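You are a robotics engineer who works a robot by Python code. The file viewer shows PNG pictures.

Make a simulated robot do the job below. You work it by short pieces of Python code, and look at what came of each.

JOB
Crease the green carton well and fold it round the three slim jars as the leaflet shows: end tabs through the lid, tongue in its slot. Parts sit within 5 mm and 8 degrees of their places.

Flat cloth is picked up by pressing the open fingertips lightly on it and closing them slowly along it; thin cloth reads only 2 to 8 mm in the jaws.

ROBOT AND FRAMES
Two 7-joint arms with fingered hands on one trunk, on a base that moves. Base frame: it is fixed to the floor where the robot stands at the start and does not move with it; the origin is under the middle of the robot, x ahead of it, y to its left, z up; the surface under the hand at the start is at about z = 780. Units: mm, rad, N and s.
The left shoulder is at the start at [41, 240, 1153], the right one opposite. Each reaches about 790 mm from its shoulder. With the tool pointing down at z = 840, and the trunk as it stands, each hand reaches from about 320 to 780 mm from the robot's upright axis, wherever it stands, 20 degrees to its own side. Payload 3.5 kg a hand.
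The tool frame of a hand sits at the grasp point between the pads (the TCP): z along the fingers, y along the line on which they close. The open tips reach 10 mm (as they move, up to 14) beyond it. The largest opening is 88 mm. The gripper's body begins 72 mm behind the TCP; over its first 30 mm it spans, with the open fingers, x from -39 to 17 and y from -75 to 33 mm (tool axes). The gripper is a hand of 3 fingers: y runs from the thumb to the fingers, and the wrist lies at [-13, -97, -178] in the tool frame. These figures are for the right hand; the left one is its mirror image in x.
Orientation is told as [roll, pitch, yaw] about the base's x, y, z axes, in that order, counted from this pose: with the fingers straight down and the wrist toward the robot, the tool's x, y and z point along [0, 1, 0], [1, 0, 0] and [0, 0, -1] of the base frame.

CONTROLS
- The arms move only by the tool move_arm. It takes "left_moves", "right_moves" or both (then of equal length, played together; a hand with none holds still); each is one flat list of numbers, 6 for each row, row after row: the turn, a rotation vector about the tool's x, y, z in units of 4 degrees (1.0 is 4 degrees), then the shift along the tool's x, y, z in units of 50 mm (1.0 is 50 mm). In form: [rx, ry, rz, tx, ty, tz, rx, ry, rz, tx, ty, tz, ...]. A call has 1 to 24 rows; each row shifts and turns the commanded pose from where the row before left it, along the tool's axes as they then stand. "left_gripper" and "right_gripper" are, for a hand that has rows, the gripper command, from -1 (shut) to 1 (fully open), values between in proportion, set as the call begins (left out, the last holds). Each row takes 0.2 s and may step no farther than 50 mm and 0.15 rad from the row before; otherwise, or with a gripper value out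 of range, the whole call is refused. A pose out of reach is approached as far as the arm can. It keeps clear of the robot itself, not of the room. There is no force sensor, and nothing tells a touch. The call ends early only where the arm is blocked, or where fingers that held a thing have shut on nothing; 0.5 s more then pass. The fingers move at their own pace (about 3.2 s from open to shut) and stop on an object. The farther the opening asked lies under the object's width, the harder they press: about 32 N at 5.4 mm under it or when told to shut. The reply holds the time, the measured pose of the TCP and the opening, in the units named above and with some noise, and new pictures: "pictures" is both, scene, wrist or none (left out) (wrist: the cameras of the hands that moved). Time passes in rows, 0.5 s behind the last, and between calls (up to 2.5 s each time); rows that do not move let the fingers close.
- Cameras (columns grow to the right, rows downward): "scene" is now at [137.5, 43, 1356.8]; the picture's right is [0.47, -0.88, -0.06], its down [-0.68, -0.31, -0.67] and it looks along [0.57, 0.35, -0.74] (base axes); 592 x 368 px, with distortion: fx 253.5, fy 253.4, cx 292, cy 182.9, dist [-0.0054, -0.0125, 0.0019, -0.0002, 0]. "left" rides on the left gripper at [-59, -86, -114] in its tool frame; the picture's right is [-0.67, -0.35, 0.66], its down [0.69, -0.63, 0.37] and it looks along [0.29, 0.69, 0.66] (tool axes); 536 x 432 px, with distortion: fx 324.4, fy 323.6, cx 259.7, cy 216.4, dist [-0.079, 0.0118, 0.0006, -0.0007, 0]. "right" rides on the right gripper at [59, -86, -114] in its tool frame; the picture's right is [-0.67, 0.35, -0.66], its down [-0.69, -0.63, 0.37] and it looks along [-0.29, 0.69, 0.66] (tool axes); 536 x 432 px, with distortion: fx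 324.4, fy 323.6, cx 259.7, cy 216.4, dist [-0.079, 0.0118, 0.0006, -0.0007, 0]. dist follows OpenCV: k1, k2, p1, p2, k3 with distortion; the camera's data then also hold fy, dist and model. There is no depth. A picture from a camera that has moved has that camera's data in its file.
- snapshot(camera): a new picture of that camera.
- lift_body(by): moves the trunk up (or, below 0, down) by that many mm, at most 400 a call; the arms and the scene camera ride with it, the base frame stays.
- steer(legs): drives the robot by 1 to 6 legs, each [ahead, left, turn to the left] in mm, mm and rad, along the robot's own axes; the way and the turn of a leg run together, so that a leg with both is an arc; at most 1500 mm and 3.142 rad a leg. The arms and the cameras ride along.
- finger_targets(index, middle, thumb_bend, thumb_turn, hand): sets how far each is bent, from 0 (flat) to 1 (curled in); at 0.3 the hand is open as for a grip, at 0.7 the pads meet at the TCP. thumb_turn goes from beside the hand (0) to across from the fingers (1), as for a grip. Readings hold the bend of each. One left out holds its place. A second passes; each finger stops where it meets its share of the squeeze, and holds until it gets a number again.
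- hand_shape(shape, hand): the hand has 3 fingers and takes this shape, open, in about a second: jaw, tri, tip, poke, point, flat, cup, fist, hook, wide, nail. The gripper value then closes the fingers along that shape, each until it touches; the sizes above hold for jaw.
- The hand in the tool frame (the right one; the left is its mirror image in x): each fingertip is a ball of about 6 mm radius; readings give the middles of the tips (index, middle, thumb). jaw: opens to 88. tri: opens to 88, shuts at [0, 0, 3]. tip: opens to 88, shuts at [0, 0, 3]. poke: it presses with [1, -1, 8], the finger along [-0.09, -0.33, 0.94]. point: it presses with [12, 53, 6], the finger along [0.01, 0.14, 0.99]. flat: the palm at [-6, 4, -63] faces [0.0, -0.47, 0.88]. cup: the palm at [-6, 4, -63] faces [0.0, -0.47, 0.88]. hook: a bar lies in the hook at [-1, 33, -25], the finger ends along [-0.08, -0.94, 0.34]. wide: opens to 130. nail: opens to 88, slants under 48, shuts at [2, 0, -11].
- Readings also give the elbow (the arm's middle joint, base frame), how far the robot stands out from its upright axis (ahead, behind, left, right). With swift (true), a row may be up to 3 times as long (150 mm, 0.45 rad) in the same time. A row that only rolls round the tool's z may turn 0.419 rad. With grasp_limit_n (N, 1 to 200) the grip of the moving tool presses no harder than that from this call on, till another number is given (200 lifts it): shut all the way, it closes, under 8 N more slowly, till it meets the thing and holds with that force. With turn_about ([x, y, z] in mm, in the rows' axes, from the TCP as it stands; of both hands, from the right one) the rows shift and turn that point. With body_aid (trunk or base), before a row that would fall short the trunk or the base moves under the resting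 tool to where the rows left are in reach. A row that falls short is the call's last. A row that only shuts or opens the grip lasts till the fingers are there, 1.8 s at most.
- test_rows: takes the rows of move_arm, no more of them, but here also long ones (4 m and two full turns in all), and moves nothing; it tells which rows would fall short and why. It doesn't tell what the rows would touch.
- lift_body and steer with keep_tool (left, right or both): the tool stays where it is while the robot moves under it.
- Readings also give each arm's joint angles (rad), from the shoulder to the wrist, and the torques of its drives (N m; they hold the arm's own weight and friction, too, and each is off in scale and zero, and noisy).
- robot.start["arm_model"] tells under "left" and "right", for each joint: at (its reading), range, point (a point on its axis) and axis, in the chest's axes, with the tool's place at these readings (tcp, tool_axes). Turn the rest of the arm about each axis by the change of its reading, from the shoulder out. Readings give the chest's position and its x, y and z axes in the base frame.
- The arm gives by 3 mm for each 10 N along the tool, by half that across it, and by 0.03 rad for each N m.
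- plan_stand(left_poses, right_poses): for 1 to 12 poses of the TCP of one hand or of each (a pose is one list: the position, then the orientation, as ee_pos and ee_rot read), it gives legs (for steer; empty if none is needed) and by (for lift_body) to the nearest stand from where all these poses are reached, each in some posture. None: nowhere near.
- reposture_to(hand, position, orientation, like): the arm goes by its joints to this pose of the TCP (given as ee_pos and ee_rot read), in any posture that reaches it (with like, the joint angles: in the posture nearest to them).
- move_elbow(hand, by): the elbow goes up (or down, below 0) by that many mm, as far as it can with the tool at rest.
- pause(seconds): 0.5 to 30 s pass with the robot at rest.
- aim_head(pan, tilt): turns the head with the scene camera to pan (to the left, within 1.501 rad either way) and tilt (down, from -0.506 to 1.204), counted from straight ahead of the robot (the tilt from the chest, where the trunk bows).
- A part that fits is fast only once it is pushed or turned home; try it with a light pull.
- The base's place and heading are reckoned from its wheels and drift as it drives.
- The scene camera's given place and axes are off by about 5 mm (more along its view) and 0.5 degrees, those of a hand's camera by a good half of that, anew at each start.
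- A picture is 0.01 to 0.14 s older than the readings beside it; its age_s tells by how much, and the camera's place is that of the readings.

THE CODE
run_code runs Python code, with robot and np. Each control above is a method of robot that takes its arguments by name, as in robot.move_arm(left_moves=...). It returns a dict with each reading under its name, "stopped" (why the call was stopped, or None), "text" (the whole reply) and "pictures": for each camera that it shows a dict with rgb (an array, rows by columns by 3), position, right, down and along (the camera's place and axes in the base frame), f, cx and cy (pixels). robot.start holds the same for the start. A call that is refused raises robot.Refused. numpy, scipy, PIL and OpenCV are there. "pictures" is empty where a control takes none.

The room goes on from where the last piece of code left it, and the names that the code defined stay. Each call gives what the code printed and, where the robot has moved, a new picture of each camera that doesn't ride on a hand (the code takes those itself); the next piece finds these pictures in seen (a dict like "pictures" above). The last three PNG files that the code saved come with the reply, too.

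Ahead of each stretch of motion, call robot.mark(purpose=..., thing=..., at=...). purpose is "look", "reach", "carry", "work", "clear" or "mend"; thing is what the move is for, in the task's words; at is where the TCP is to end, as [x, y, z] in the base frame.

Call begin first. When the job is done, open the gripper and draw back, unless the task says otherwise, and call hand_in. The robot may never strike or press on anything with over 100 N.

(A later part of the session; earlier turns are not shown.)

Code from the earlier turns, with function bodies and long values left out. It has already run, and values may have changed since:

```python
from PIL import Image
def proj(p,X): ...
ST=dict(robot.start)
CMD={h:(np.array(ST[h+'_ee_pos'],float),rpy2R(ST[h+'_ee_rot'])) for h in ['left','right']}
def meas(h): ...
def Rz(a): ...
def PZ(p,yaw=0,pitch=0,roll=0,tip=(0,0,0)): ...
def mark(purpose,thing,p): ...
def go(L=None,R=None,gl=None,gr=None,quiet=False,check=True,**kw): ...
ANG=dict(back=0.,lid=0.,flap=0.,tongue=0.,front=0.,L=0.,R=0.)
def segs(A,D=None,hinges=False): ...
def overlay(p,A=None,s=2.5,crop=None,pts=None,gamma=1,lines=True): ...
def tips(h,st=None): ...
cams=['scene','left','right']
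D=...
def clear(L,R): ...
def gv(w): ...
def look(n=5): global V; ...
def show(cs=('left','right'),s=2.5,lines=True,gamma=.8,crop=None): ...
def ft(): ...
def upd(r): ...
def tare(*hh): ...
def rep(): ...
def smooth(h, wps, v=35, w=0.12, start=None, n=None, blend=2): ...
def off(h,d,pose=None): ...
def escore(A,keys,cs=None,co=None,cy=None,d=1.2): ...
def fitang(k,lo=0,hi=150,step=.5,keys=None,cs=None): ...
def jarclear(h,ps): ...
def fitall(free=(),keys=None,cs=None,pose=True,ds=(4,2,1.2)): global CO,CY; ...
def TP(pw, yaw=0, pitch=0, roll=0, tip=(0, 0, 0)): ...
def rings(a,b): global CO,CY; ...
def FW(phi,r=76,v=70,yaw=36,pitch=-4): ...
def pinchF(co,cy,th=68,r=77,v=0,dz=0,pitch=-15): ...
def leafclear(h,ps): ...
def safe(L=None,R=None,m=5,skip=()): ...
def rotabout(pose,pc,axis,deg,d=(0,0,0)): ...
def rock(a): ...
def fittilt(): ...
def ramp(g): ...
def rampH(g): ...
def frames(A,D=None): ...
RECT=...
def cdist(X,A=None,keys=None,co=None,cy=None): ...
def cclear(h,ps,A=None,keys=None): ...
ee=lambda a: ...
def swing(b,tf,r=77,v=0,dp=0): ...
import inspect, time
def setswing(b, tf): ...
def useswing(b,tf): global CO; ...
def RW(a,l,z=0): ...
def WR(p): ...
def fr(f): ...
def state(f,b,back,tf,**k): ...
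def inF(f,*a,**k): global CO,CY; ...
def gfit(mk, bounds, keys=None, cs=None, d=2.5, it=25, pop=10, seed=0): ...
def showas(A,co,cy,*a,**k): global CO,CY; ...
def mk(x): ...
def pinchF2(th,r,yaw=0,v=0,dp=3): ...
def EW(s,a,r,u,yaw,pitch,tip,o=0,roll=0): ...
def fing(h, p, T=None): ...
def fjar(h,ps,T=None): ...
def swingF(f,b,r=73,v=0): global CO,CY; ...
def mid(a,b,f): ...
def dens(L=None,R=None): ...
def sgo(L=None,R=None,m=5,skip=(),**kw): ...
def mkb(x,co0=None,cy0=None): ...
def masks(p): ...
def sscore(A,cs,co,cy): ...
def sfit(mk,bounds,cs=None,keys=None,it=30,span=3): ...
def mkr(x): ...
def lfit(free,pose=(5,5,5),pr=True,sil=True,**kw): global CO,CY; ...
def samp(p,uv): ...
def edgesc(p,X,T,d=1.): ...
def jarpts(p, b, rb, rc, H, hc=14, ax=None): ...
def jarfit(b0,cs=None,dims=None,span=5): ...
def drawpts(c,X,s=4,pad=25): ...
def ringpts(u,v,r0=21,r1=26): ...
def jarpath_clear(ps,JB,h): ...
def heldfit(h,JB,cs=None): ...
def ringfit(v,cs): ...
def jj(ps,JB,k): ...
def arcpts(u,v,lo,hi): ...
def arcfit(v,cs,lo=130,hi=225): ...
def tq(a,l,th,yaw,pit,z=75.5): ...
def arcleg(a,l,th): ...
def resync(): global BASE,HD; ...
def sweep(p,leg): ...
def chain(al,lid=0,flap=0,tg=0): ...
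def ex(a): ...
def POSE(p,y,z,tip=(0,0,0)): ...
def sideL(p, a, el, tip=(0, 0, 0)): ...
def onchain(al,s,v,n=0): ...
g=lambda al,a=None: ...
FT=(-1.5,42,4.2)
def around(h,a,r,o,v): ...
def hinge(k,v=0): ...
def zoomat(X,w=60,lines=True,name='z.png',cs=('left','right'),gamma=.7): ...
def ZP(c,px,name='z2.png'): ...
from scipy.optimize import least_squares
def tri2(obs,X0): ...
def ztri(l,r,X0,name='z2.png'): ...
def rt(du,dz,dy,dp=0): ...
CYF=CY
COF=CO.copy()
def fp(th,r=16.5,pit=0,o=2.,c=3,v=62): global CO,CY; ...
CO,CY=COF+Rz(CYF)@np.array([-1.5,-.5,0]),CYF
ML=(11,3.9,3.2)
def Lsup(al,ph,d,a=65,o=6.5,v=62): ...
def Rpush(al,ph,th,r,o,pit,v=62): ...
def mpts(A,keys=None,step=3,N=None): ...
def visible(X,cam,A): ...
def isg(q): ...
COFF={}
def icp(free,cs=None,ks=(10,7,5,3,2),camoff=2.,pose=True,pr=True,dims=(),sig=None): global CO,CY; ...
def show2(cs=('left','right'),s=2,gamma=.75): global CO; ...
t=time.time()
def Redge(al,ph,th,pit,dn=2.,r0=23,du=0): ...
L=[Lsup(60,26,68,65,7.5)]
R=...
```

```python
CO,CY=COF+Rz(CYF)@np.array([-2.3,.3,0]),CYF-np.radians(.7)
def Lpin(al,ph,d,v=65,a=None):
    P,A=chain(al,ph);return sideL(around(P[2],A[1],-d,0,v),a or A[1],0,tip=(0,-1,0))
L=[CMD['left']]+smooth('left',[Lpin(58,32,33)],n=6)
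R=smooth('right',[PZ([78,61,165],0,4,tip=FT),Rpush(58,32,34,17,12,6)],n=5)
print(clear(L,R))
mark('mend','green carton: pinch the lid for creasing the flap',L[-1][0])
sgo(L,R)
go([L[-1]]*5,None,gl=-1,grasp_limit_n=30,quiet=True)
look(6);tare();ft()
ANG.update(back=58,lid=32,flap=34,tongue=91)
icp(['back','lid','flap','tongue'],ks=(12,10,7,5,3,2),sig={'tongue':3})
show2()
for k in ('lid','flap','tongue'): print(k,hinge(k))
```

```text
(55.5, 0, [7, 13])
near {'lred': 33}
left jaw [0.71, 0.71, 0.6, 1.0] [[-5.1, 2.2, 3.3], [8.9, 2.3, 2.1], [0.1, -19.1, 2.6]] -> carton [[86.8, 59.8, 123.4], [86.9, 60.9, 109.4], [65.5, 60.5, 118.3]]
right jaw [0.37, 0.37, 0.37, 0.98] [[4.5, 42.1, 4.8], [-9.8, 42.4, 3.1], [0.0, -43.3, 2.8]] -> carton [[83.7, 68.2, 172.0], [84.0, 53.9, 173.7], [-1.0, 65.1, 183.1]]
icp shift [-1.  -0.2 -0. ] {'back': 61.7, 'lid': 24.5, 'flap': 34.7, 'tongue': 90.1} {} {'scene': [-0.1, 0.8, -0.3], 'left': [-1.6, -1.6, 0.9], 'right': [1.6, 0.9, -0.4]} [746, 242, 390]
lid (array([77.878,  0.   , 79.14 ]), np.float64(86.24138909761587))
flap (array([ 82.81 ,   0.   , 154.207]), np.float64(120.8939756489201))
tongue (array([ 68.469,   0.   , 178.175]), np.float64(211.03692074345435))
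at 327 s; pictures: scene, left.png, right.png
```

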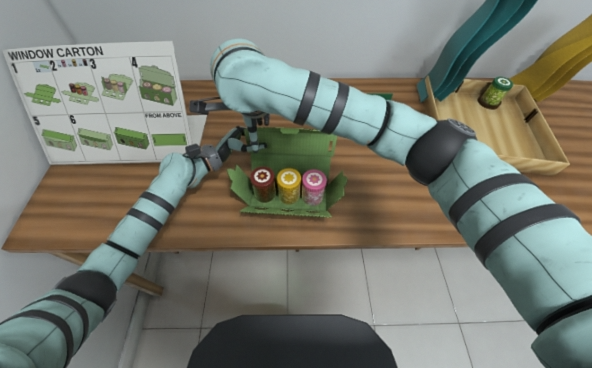

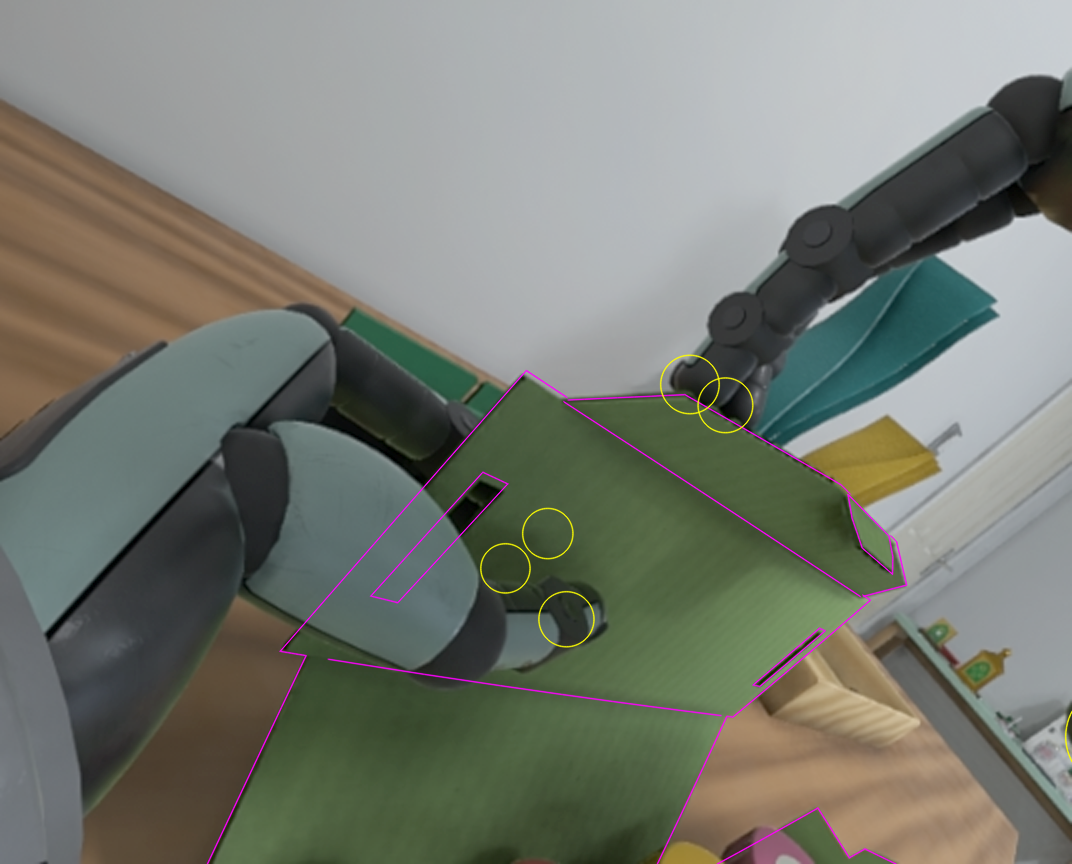

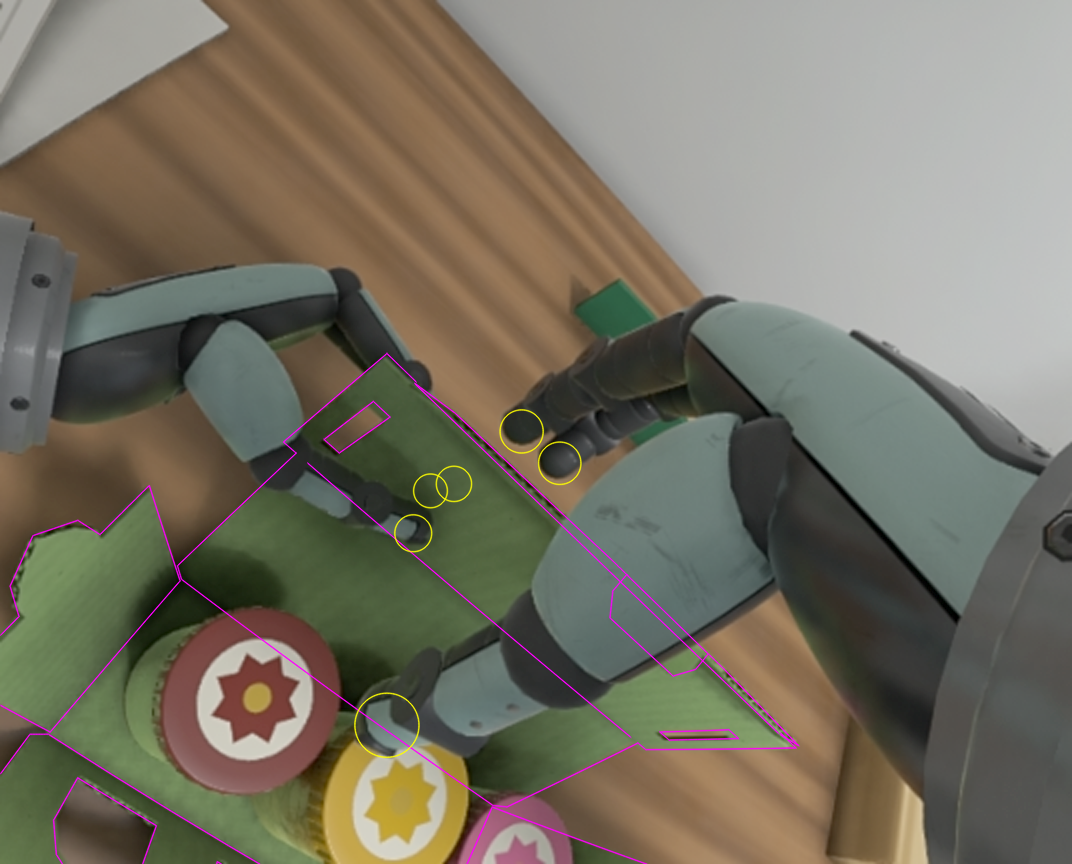

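```python
p,Q=CMD['left']
go([(p,Q)]*4,None,quiet=True);print(ST['left_opening'],ST['left_fingertips']);assert ST['left_opening']<1.5
Fh,_=hinge('flap');Fh=Fh+[0,0,-1.5];aF=90.;CYF=CY;COF=CO.copy()
def fp(th,r=16.5,pit=6,o=3.,c=5,v=61):
    global CO,CY
    s=(CO,CY);CO,CY=COF,CYF;t=np.radians(th)
    p=PZ(around(Fh,aF+th,r,o,v)+c*ex(aF+90),0,pit,tip=FT);CO,CY=s;return p
L=[(p+[0,0,-1],Q),(p+[0,0,-2],Q)]
R=[fp(th,r,6,o,c) for th,r,o,c in [(31,17,8,2),(34,17,5,5),(48,17,4,7),(62,17,3.5,8),(76,17,3,8),(88,17,2.5,8)]]
mark('work','green carton: crease the flap',fp(150,pit=-8,c=0)[0])
sgo(L,R)
look(6);rep()
lfit(dict(back=(52,64),lid=(22,48),flap=(50,100)),pose=(3,3,2),sil=False,d=3,it=50)
icp(['back','lid','flap','tongue','tilt'],ks=(7,5,3,2),sig={'tongue':3,'tilt':2})
show2()
for k in ('lid','flap','tongue'): print(k,hinge(k))
```

```text
0.0 [[-5.1, 1.0, 2.5], [8.8, -0.2, 1.7], [-1.1, -6.8, 2.4]]
near {'lred': 31}
left jaw [0.71, 0.71, 0.68, 1.0] [[-5.4, -0.5, 1.3], [7.9, 0.7, 3.2], [0.7, -8.0, 2.1]] -> carton [[85.0, 63.7, 120.6], [86.1, 61.8, 107.3], [77.5, 62.9, 114.5]]
right jaw [0.37, 0.37, 0.37, 0.98] [[5.6, 42.4, 2.8], [-8.7, 42.8, 3.0], [0.0, -43.3, 2.8]] -> carton [[58.7, 68.3, 159.6], [59.1, 54.0, 159.4], [-26.5, 62.5, 168.5]]
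F on L [-2.8 -0.1 -3.3] on R [ 0.6 -1.1  3.4]
shift [3.2 1.5] yaw -0.4 {'back': 56.8, 'lid': 38.4, 'flap': 81.6} score 17528
icp shift [-2.2 -0.9  0.2] {'back': 57.6, 'lid': 37.7, 'flap': 80.2, 'tongue': 89.7, 'tilt': -0.3} {} {'scene': [-0.5, 0.5, -0.7], 'left': [-2.1, -1.6, 0.3], 'right': [2.6, 1.1, -1.7]} [645, 287, 457]
lid (array([83.73 ,  0.   , 75.329]), np.float64(95.04096141907753))
flap (array([ 77.119,   0.   , 150.266]), np.float64(175.2311092197613))
tongue (array([ 49.285,   0.   , 152.588]), np.float64(264.9665187414172))
at 329 s; pictures: scene, left.png, right.png
```

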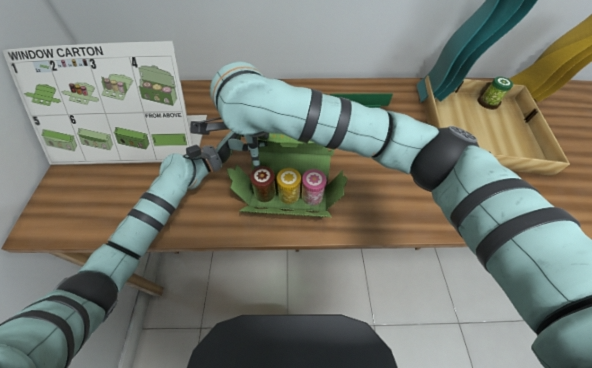

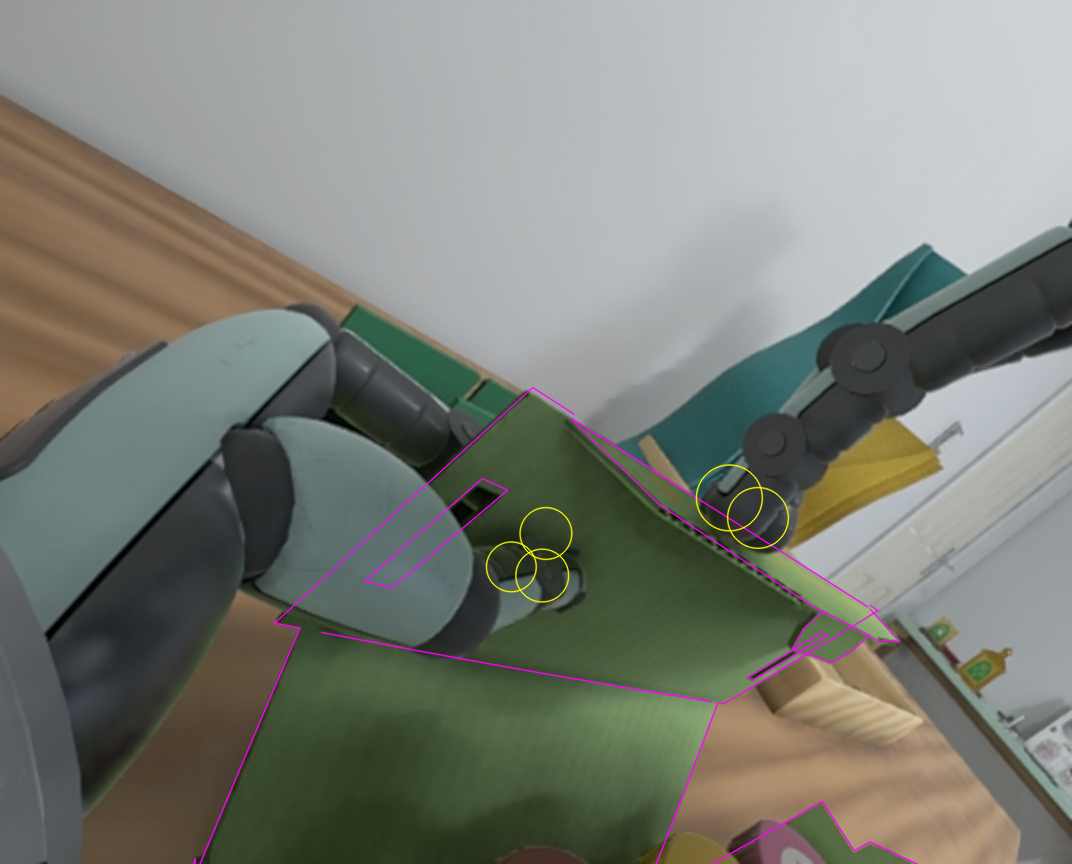

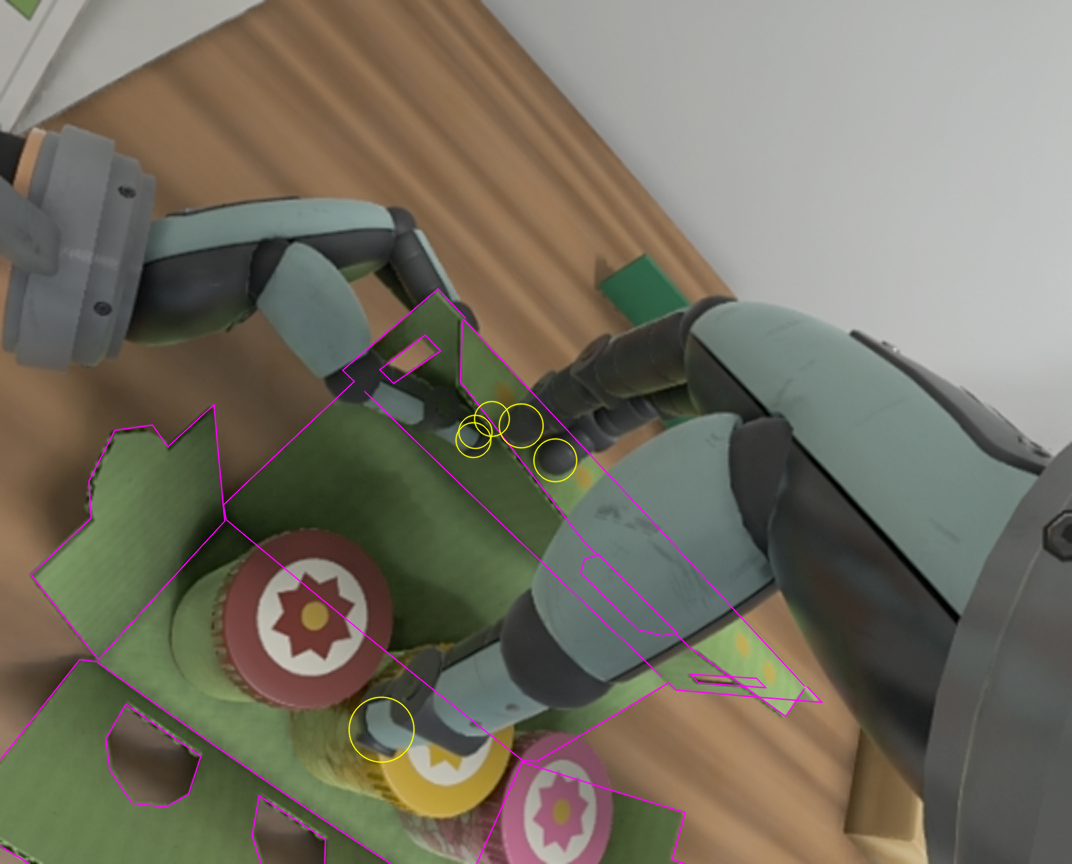

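```python
R=[PZ([u,61,z],0,p,tip=FT) for u,z,p in [(59.5,152,5),(61.5,147.5,3),(65,143.6,1),(68.8,140.6,-1)]]
sgo(None,R)
look(6);rep()
lfit(dict(back=(54,68),lid=(12,45),flap=(100,150)),pose=(2,2,1.5),sil=False,d=3,it=50)
icp(['back','lid','flap','tongue','tilt'],ks=(7,5,3,2),sig={'tongue':3,'tilt':2})
show2()
for k in ('lid','flap','tongue'): print(k,hinge(k))
```

```text
left jaw [0.71, 0.72, 0.68, 1.0] [[-4.8, 0.2, 3.0], [7.9, 0.7, 3.2], [0.7, -8.0, 2.1]] -> carton [[85.2, 61.5, 122.3], [85.7, 61.3, 109.6], [77.0, 62.4, 116.8]]
right jaw [0.38, 0.38, 0.37, 0.98] [[5.6, 41.3, 3.7], [-9.5, 40.3, 3.3], [0.0, -43.3, 2.8]] -> carton [[69.0, 68.4, 142.4], [68.0, 53.3, 142.8], [-15.6, 62.6, 141.6]]
F on L [ 2.9 -0.2 -1.7] on R [-2.5 -0.4  3.5]
shift [1.5 0.4] yaw -0.3 {'back': 59.3, 'lid': 35.6, 'flap': 150.1} score 16421
icp shift [-1.3 -0.5  0.2] {'back': 58.1, 'lid': 34.8, 'flap': 146.2, 'tongue': 89.7, 'tilt': -0.2} {} {'scene': [-0.5, 0.7, -0.2], 'left': [-1.6, -1.2, 0.2], 'right': [2.1, 0.5, -0.6]} [507, 293, 378]
lid (array([83.011,  0.   , 75.928]), np.float64(92.70484170467044))
flap (array([ 79.461,   0.   , 151.072]), np.float64(238.90761128310294))
tongue (array([ 65.036,   0.   , 127.154]), np.float64(328.6430208047588))
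at 331 s; pictures: scene, left.png, right.png
```

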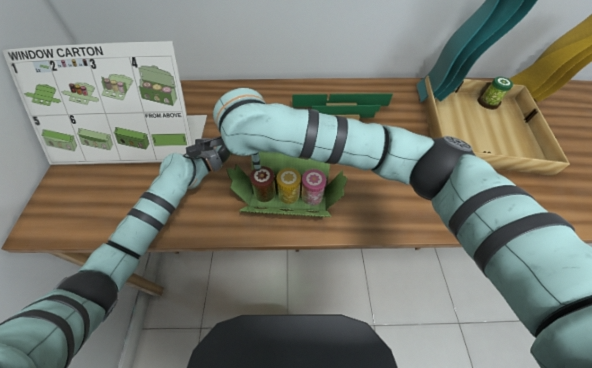

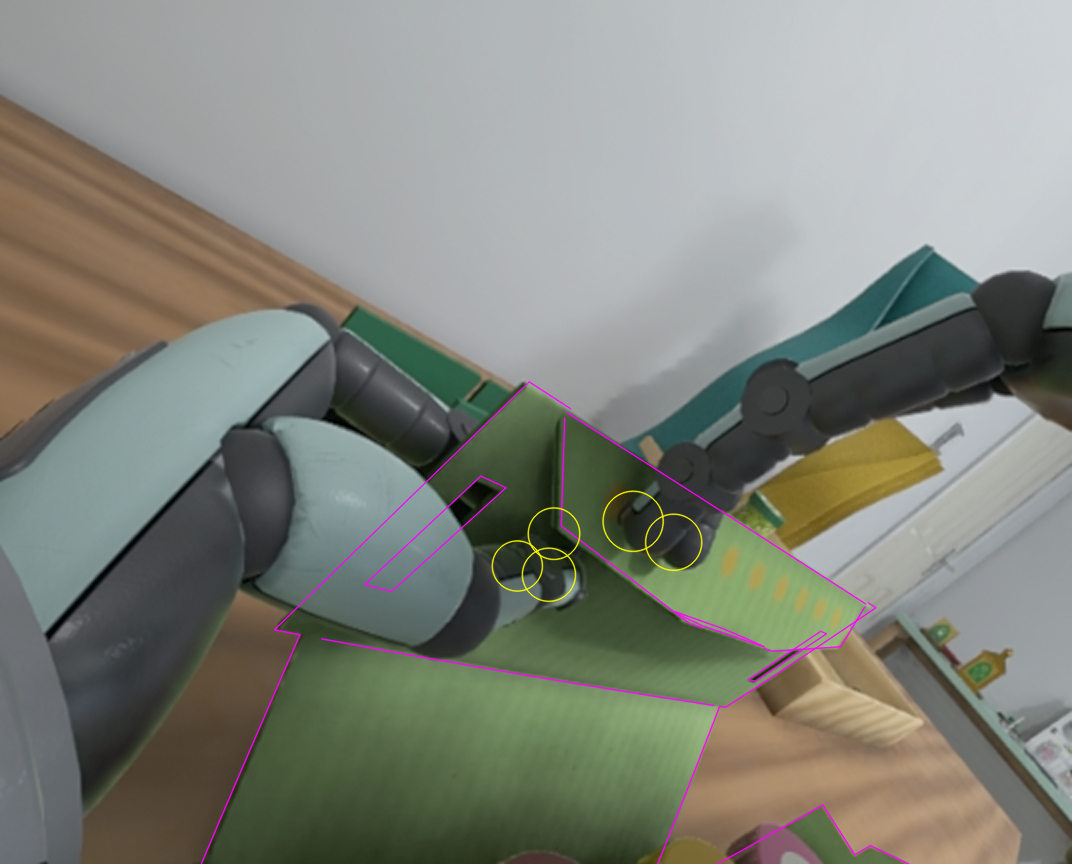

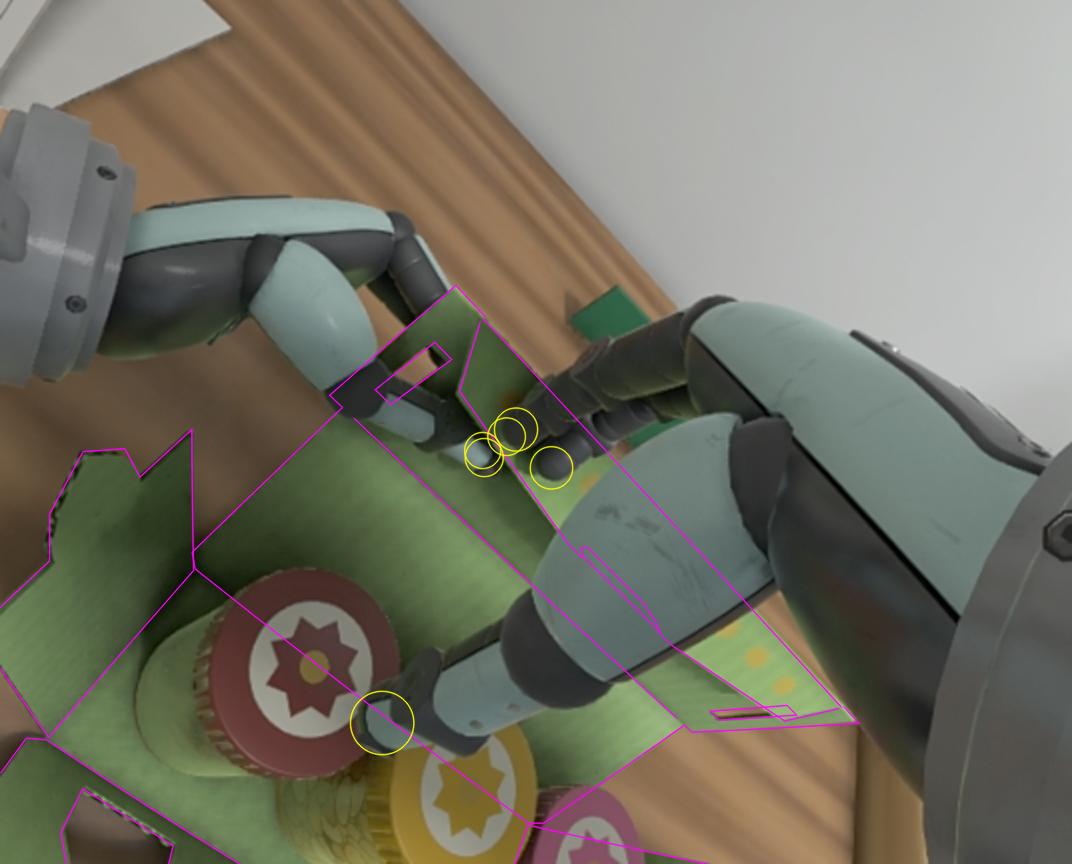

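```python
R=[PZ([u,61,z],0,p,tip=FT) for u,z,p in [(70.5,138.2,-4),(72.3,136.6,-7)]]
sgo(None,R)
upd(robot.pause(seconds=8))
look(6);rep()
ANG.update(flap=154)
icp(['back','lid','flap','tilt'],ks=(7,5,3,2),sig={'tilt':2})
show2(('left',))
for k in ('lid','flap','tongue'): print(k,hinge(k))
```

```text
left jaw [0.71, 0.71, 0.68, 1.0] [[-5.6, 1.4, 3.6], [8.8, 0.6, 2.8], [-0.9, -7.1, 2.2]] -> carton [[86.8, 61.0, 121.6], [85.9, 61.7, 107.2], [78.3, 62.3, 116.9]]
right jaw [0.38, 0.37, 0.37, 0.98] [[5.3, 42.3, 3.2], [-8.5, 42.2, 4.4], [0.0, -43.3, 2.8]] -> carton [[71.1, 68.0, 140.3], [71.3, 54.2, 139.1], [-13.8, 62.2, 130.1]]
F on L [ 8.   0.5 -2.1] on R [-5.6 -0.3  5.1]
icp shift [-0.9  0.3  0.1] {'back': 58.7, 'lid': 29.6, 'flap': 153.9, 'tilt': -0.5} {} {'scene': [-0.7, 0.5, -0.3], 'left': [-0.6, -1.4, 0.3], 'right': [1.3, 0.9, -2.4]} [456, 300, 312]
lid (array([82.507,  0.   , 75.87 ]), np.float64(87.8535793398425))
flap (array([ 85.325,   0.   , 151.045]), np.float64(241.80219051800373))
tongue (array([ 72.127,   0.   , 126.429]), np.float64(331.53760003965965))
at 340 s; pictures: scene, left.png
```

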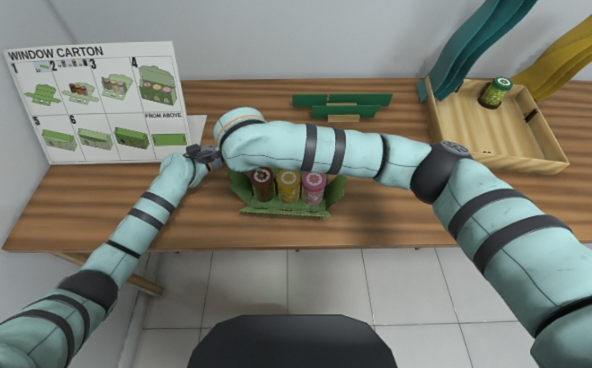

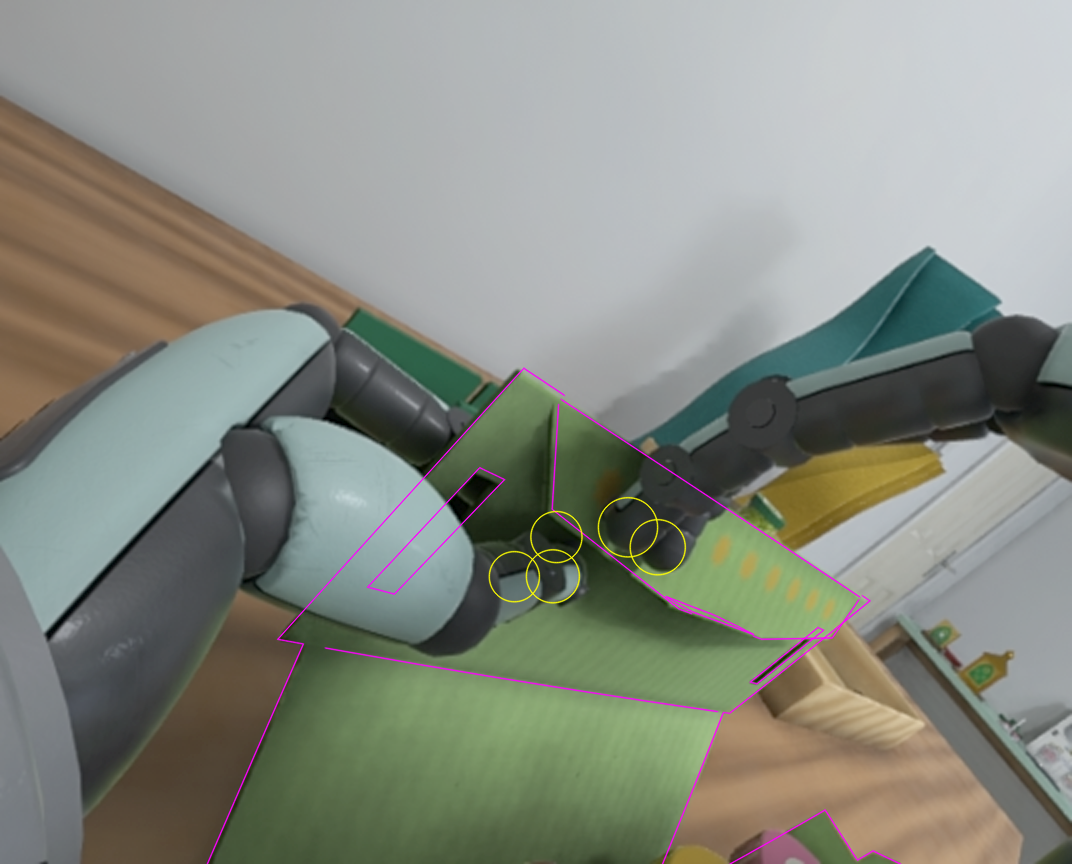

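```python
R=[PZ([u,v,z],0,p,tip=FT) for u,v,z,p in [(68,61,140,-5),(63.5,61,146,-3),(62,61,152,-1),(62,60,159,0),(63,55,170,0),(60,35,185,0)]]
mark('clear','green carton: flap',R[-1][0])
sgo(None,R)
look(6);rep()
lfit(dict(back=(54,64),lid=(24,40),flap=(65,100),tongue=(70,105)),pose=(2,2,1.5),sil=False,d=3,it=50)
icp(['back','lid','flap','tongue','tilt','front','L','R'],ks=(7,5,3,2),sig={'tilt':2})
show2(('scene','left','right'))
```

```text
left jaw [0.71, 0.72, 0.68, 1.0] [[-5.1, 0.0, 3.1], [9.1, 0.4, 2.3], [-0.9, -8.1, 2.0]] -> carton [[86.3, 61.1, 123.5], [86.6, 61.9, 109.3], [78.2, 62.2, 119.4]]
right jaw [0.38, 0.37, 0.37, 0.98] [[5.3, 42.3, 3.2], [-8.7, 42.4, 3.0], [0.0, -43.3, 2.8]] -> carton [[60.2, 41.6, 186.9], [60.3, 27.6, 187.1], [-25.4, 36.4, 187.5]]
F on L [0.  1.6 3.1] on R [-0.1  0.7  0.4]
shift [ 0.8 -0.6] yaw 0.2 {'back': 61.1, 'lid': 28.6, 'flap': 90.3, 'tongue': 85.1} score 19407
icp shift [-0.1  0.5 -0.3] {'back': 59.7, 'lid': 29.2, 'flap': 93.9, 'tongue': 82.0, 'tilt': 0.0, 'front': 54.8, 'L': 67.8, 'R': 68.6} {} {'scene': [-1.2, 0.6, -1.0], 'left': [-0.0, -1.1, 0.5], 'right': [1.2, 0.5, -1.7]} [723, 287, 372]
at 341 s; pictures: scene, scene.png, left.png, right.png
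```

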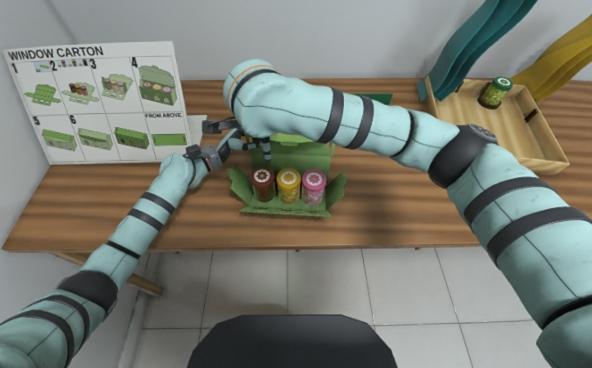

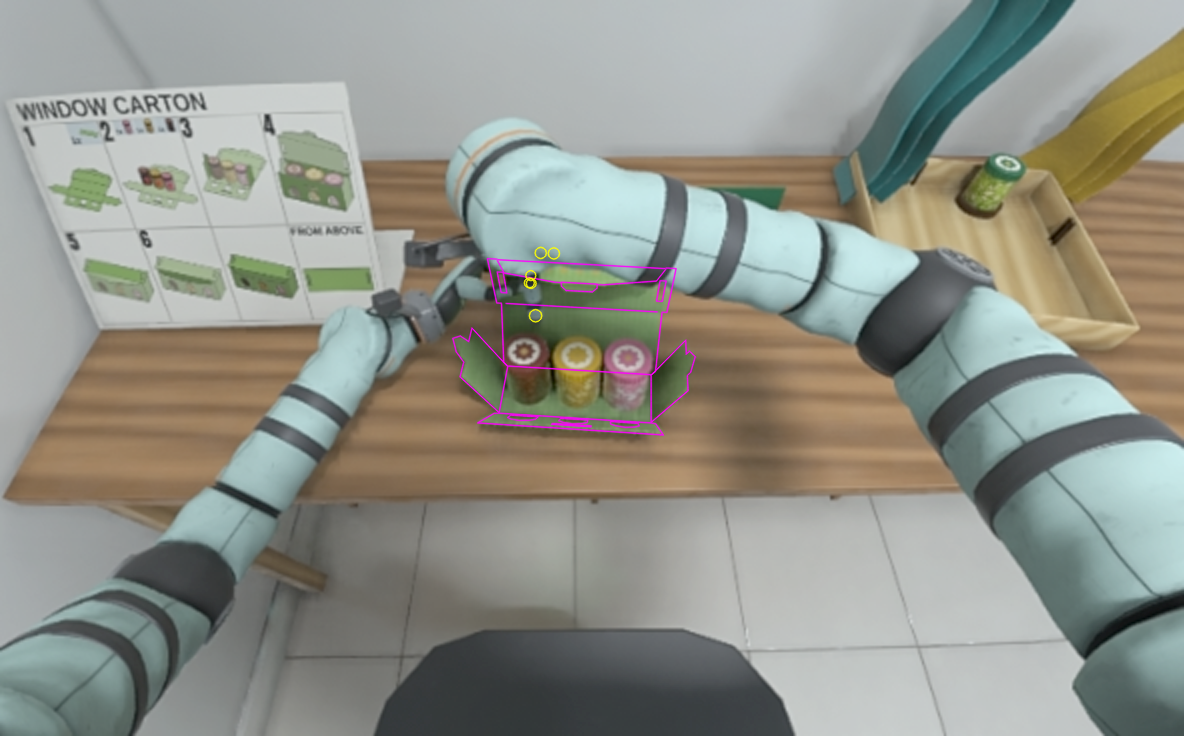

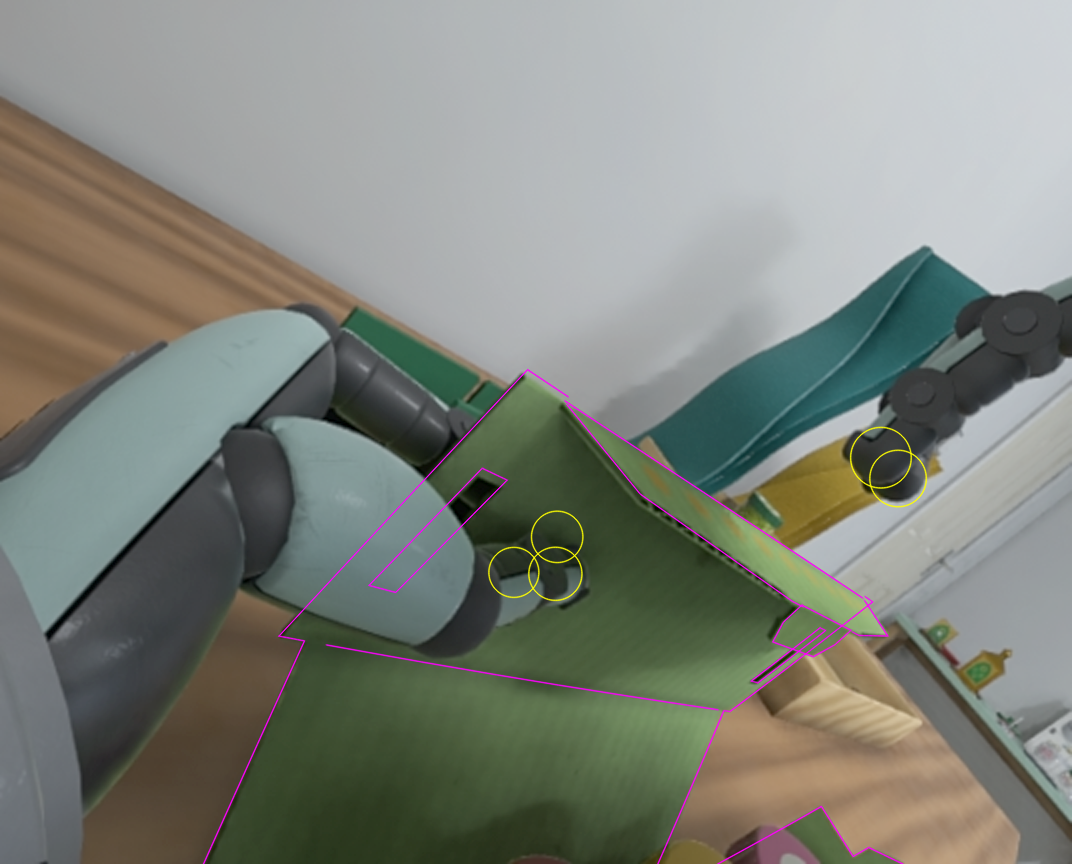

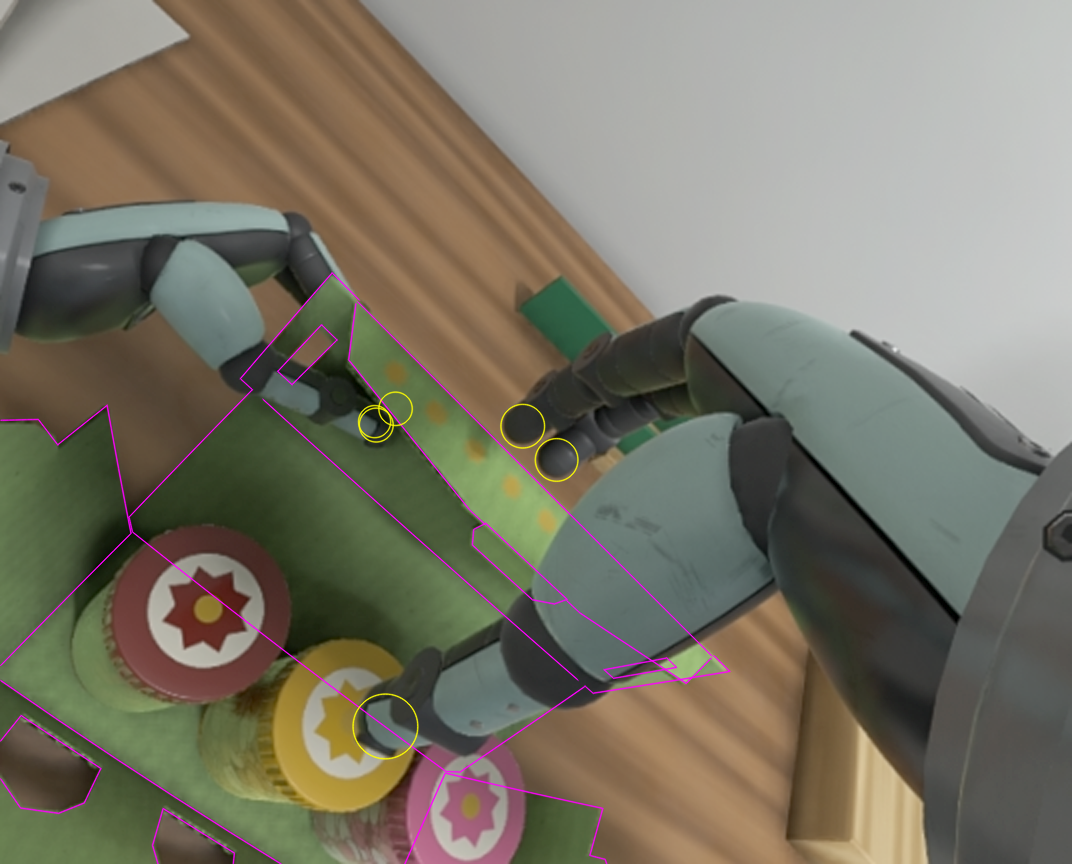

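```python
def ontool(c,h,px,x):
    p,Q=meas(h);r=least_squares(lambda q:proj(V[c],(p+Q@np.r_[x,q])[None])[0]-px,[0,-20.]);return np.r_[x,r.x].round(1)
p,Q=meas('right')
zoomat(p+Q@np.array([5,42,-25]),90,lines=False,name='z.png');zoomat(p+Q@np.array([0,-40,-25]),90,lines=False,name='z2.png',cs=('right','scene'))
for nm,px,x in [('tip',(888,462),5),('dip',(1020,320),12)]: print('L cam',nm,ontool('left','right',np.array(px)/2,x))
for nm,px,x in [('tip',(520,428),5),('dip',(541,385),12),('pip',(594,352),13),('ttip',(383,722),0),('tip_ip',(420,665),8),('tmcp',(535,612),3)]: print('R cam',nm,ontool('right','right',np.array(px)/2,x))
```

```text
L cam tip [ 5.  40.5  2.9]
L cam dip [ 12.   41.8 -31.4]
R cam tip [ 5.  41.9  4. ]
R cam dip [ 12.   43.4 -10.6]
R cam pip [ 13.   41.  -31.2]
R cam ttip [  0.  -42.5   4.1]
R cam tip_ip [  8.  -37.8 -15.3]
R cam tmcp [  3.  -27.  -34.3]
at 341 s; pictures: z.png, z2.png
```

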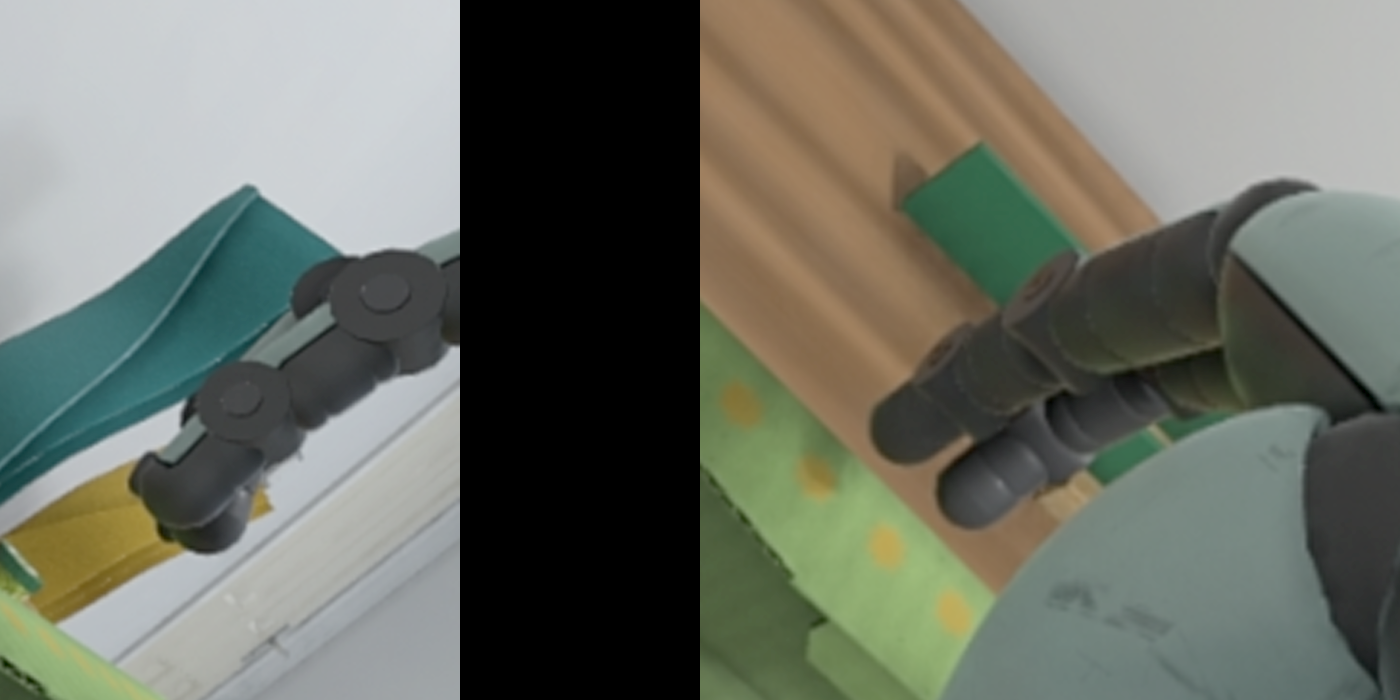

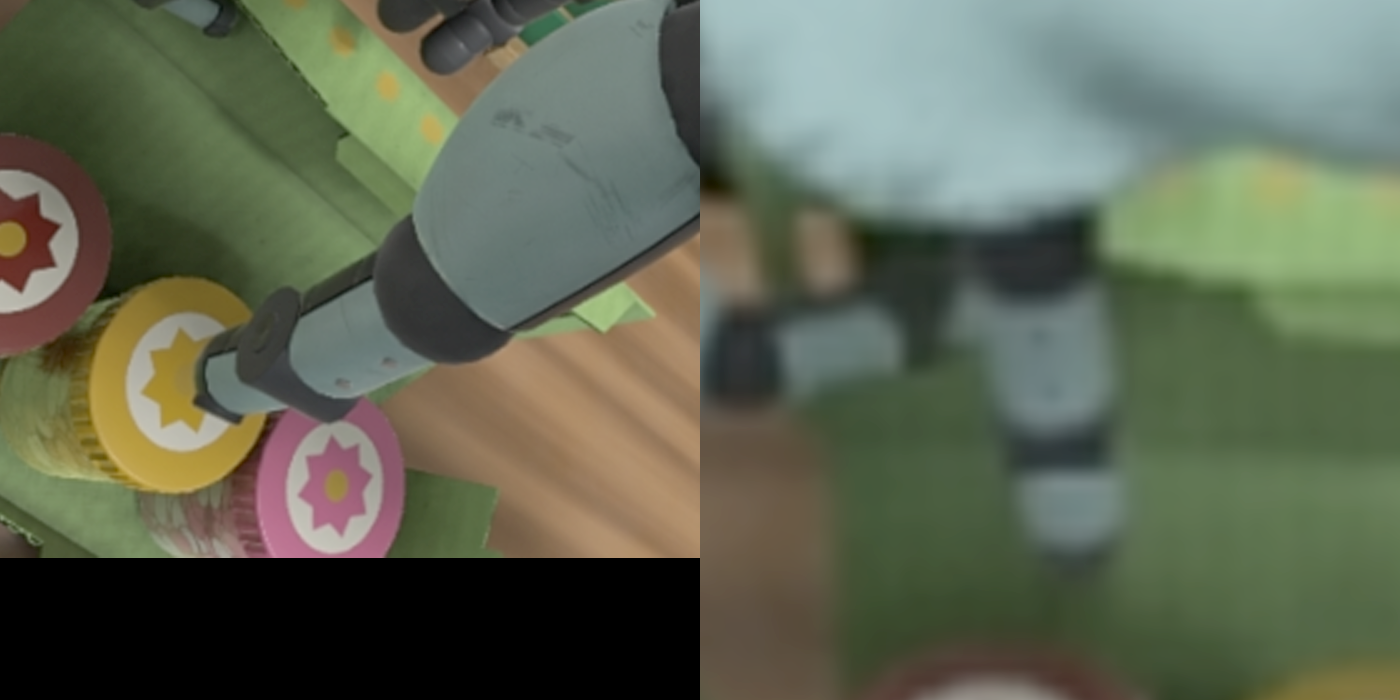

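```python
F_,a_=hinge('flap');print(F_,a_)
du,dz=F_[0]-83.5,F_[2]-151.5
R=smooth('right',[PZ([40+du,-40,172+dz],0,-22,tip=FT),PZ([46+du,-50,144+dz],0,-28,tip=FT)],v=25)+[PZ([u+du,-50,z+dz],0,-28,tip=FT) for u,z in [(53,140.5),(59,142),(60.5,148),(60.5,154.5),(57,154),(51,155),(46,162),(50,180)]]
mark('work','green carton: ease the flap open',R[-4][0])
print(fjar('right',R))
sgo(None,R)
look(6)
lfit(dict(back=(54,64),lid=(24,40),flap=(60,98),tongue=(70,105)),pose=(2,2,1.5),sil=False,d=3,it=50)
icp(['back','lid','flap','tongue'],ks=(7,5,3,2))
show2()
```

```text
[ 81.946   0.    152.881] 182.8890892973625
{'yellow': (24, 7), 'pink': (16, 7), 'red': (75, 7)}
near {'rpink': 38}
shift [-4.1 -0.9] yaw 2.0 {'back': 59.0, 'lid': 27.3, 'flap': 73.1, 'tongue': 94.2} score 17526
icp shift [ 1.2 -1.6 -0.5] {'back': 58.6, 'lid': 26.7, 'flap': 74.4, 'tongue': 87.6} {} {'scene': [-1.0, 0.6, -0.7], 'left': [-0.2, -1.8, 0.4], 'right': [1.2, 1.2, -1.3]} [556, 302, 284]
at 345 s; pictures: scene, left.png, right.png
```

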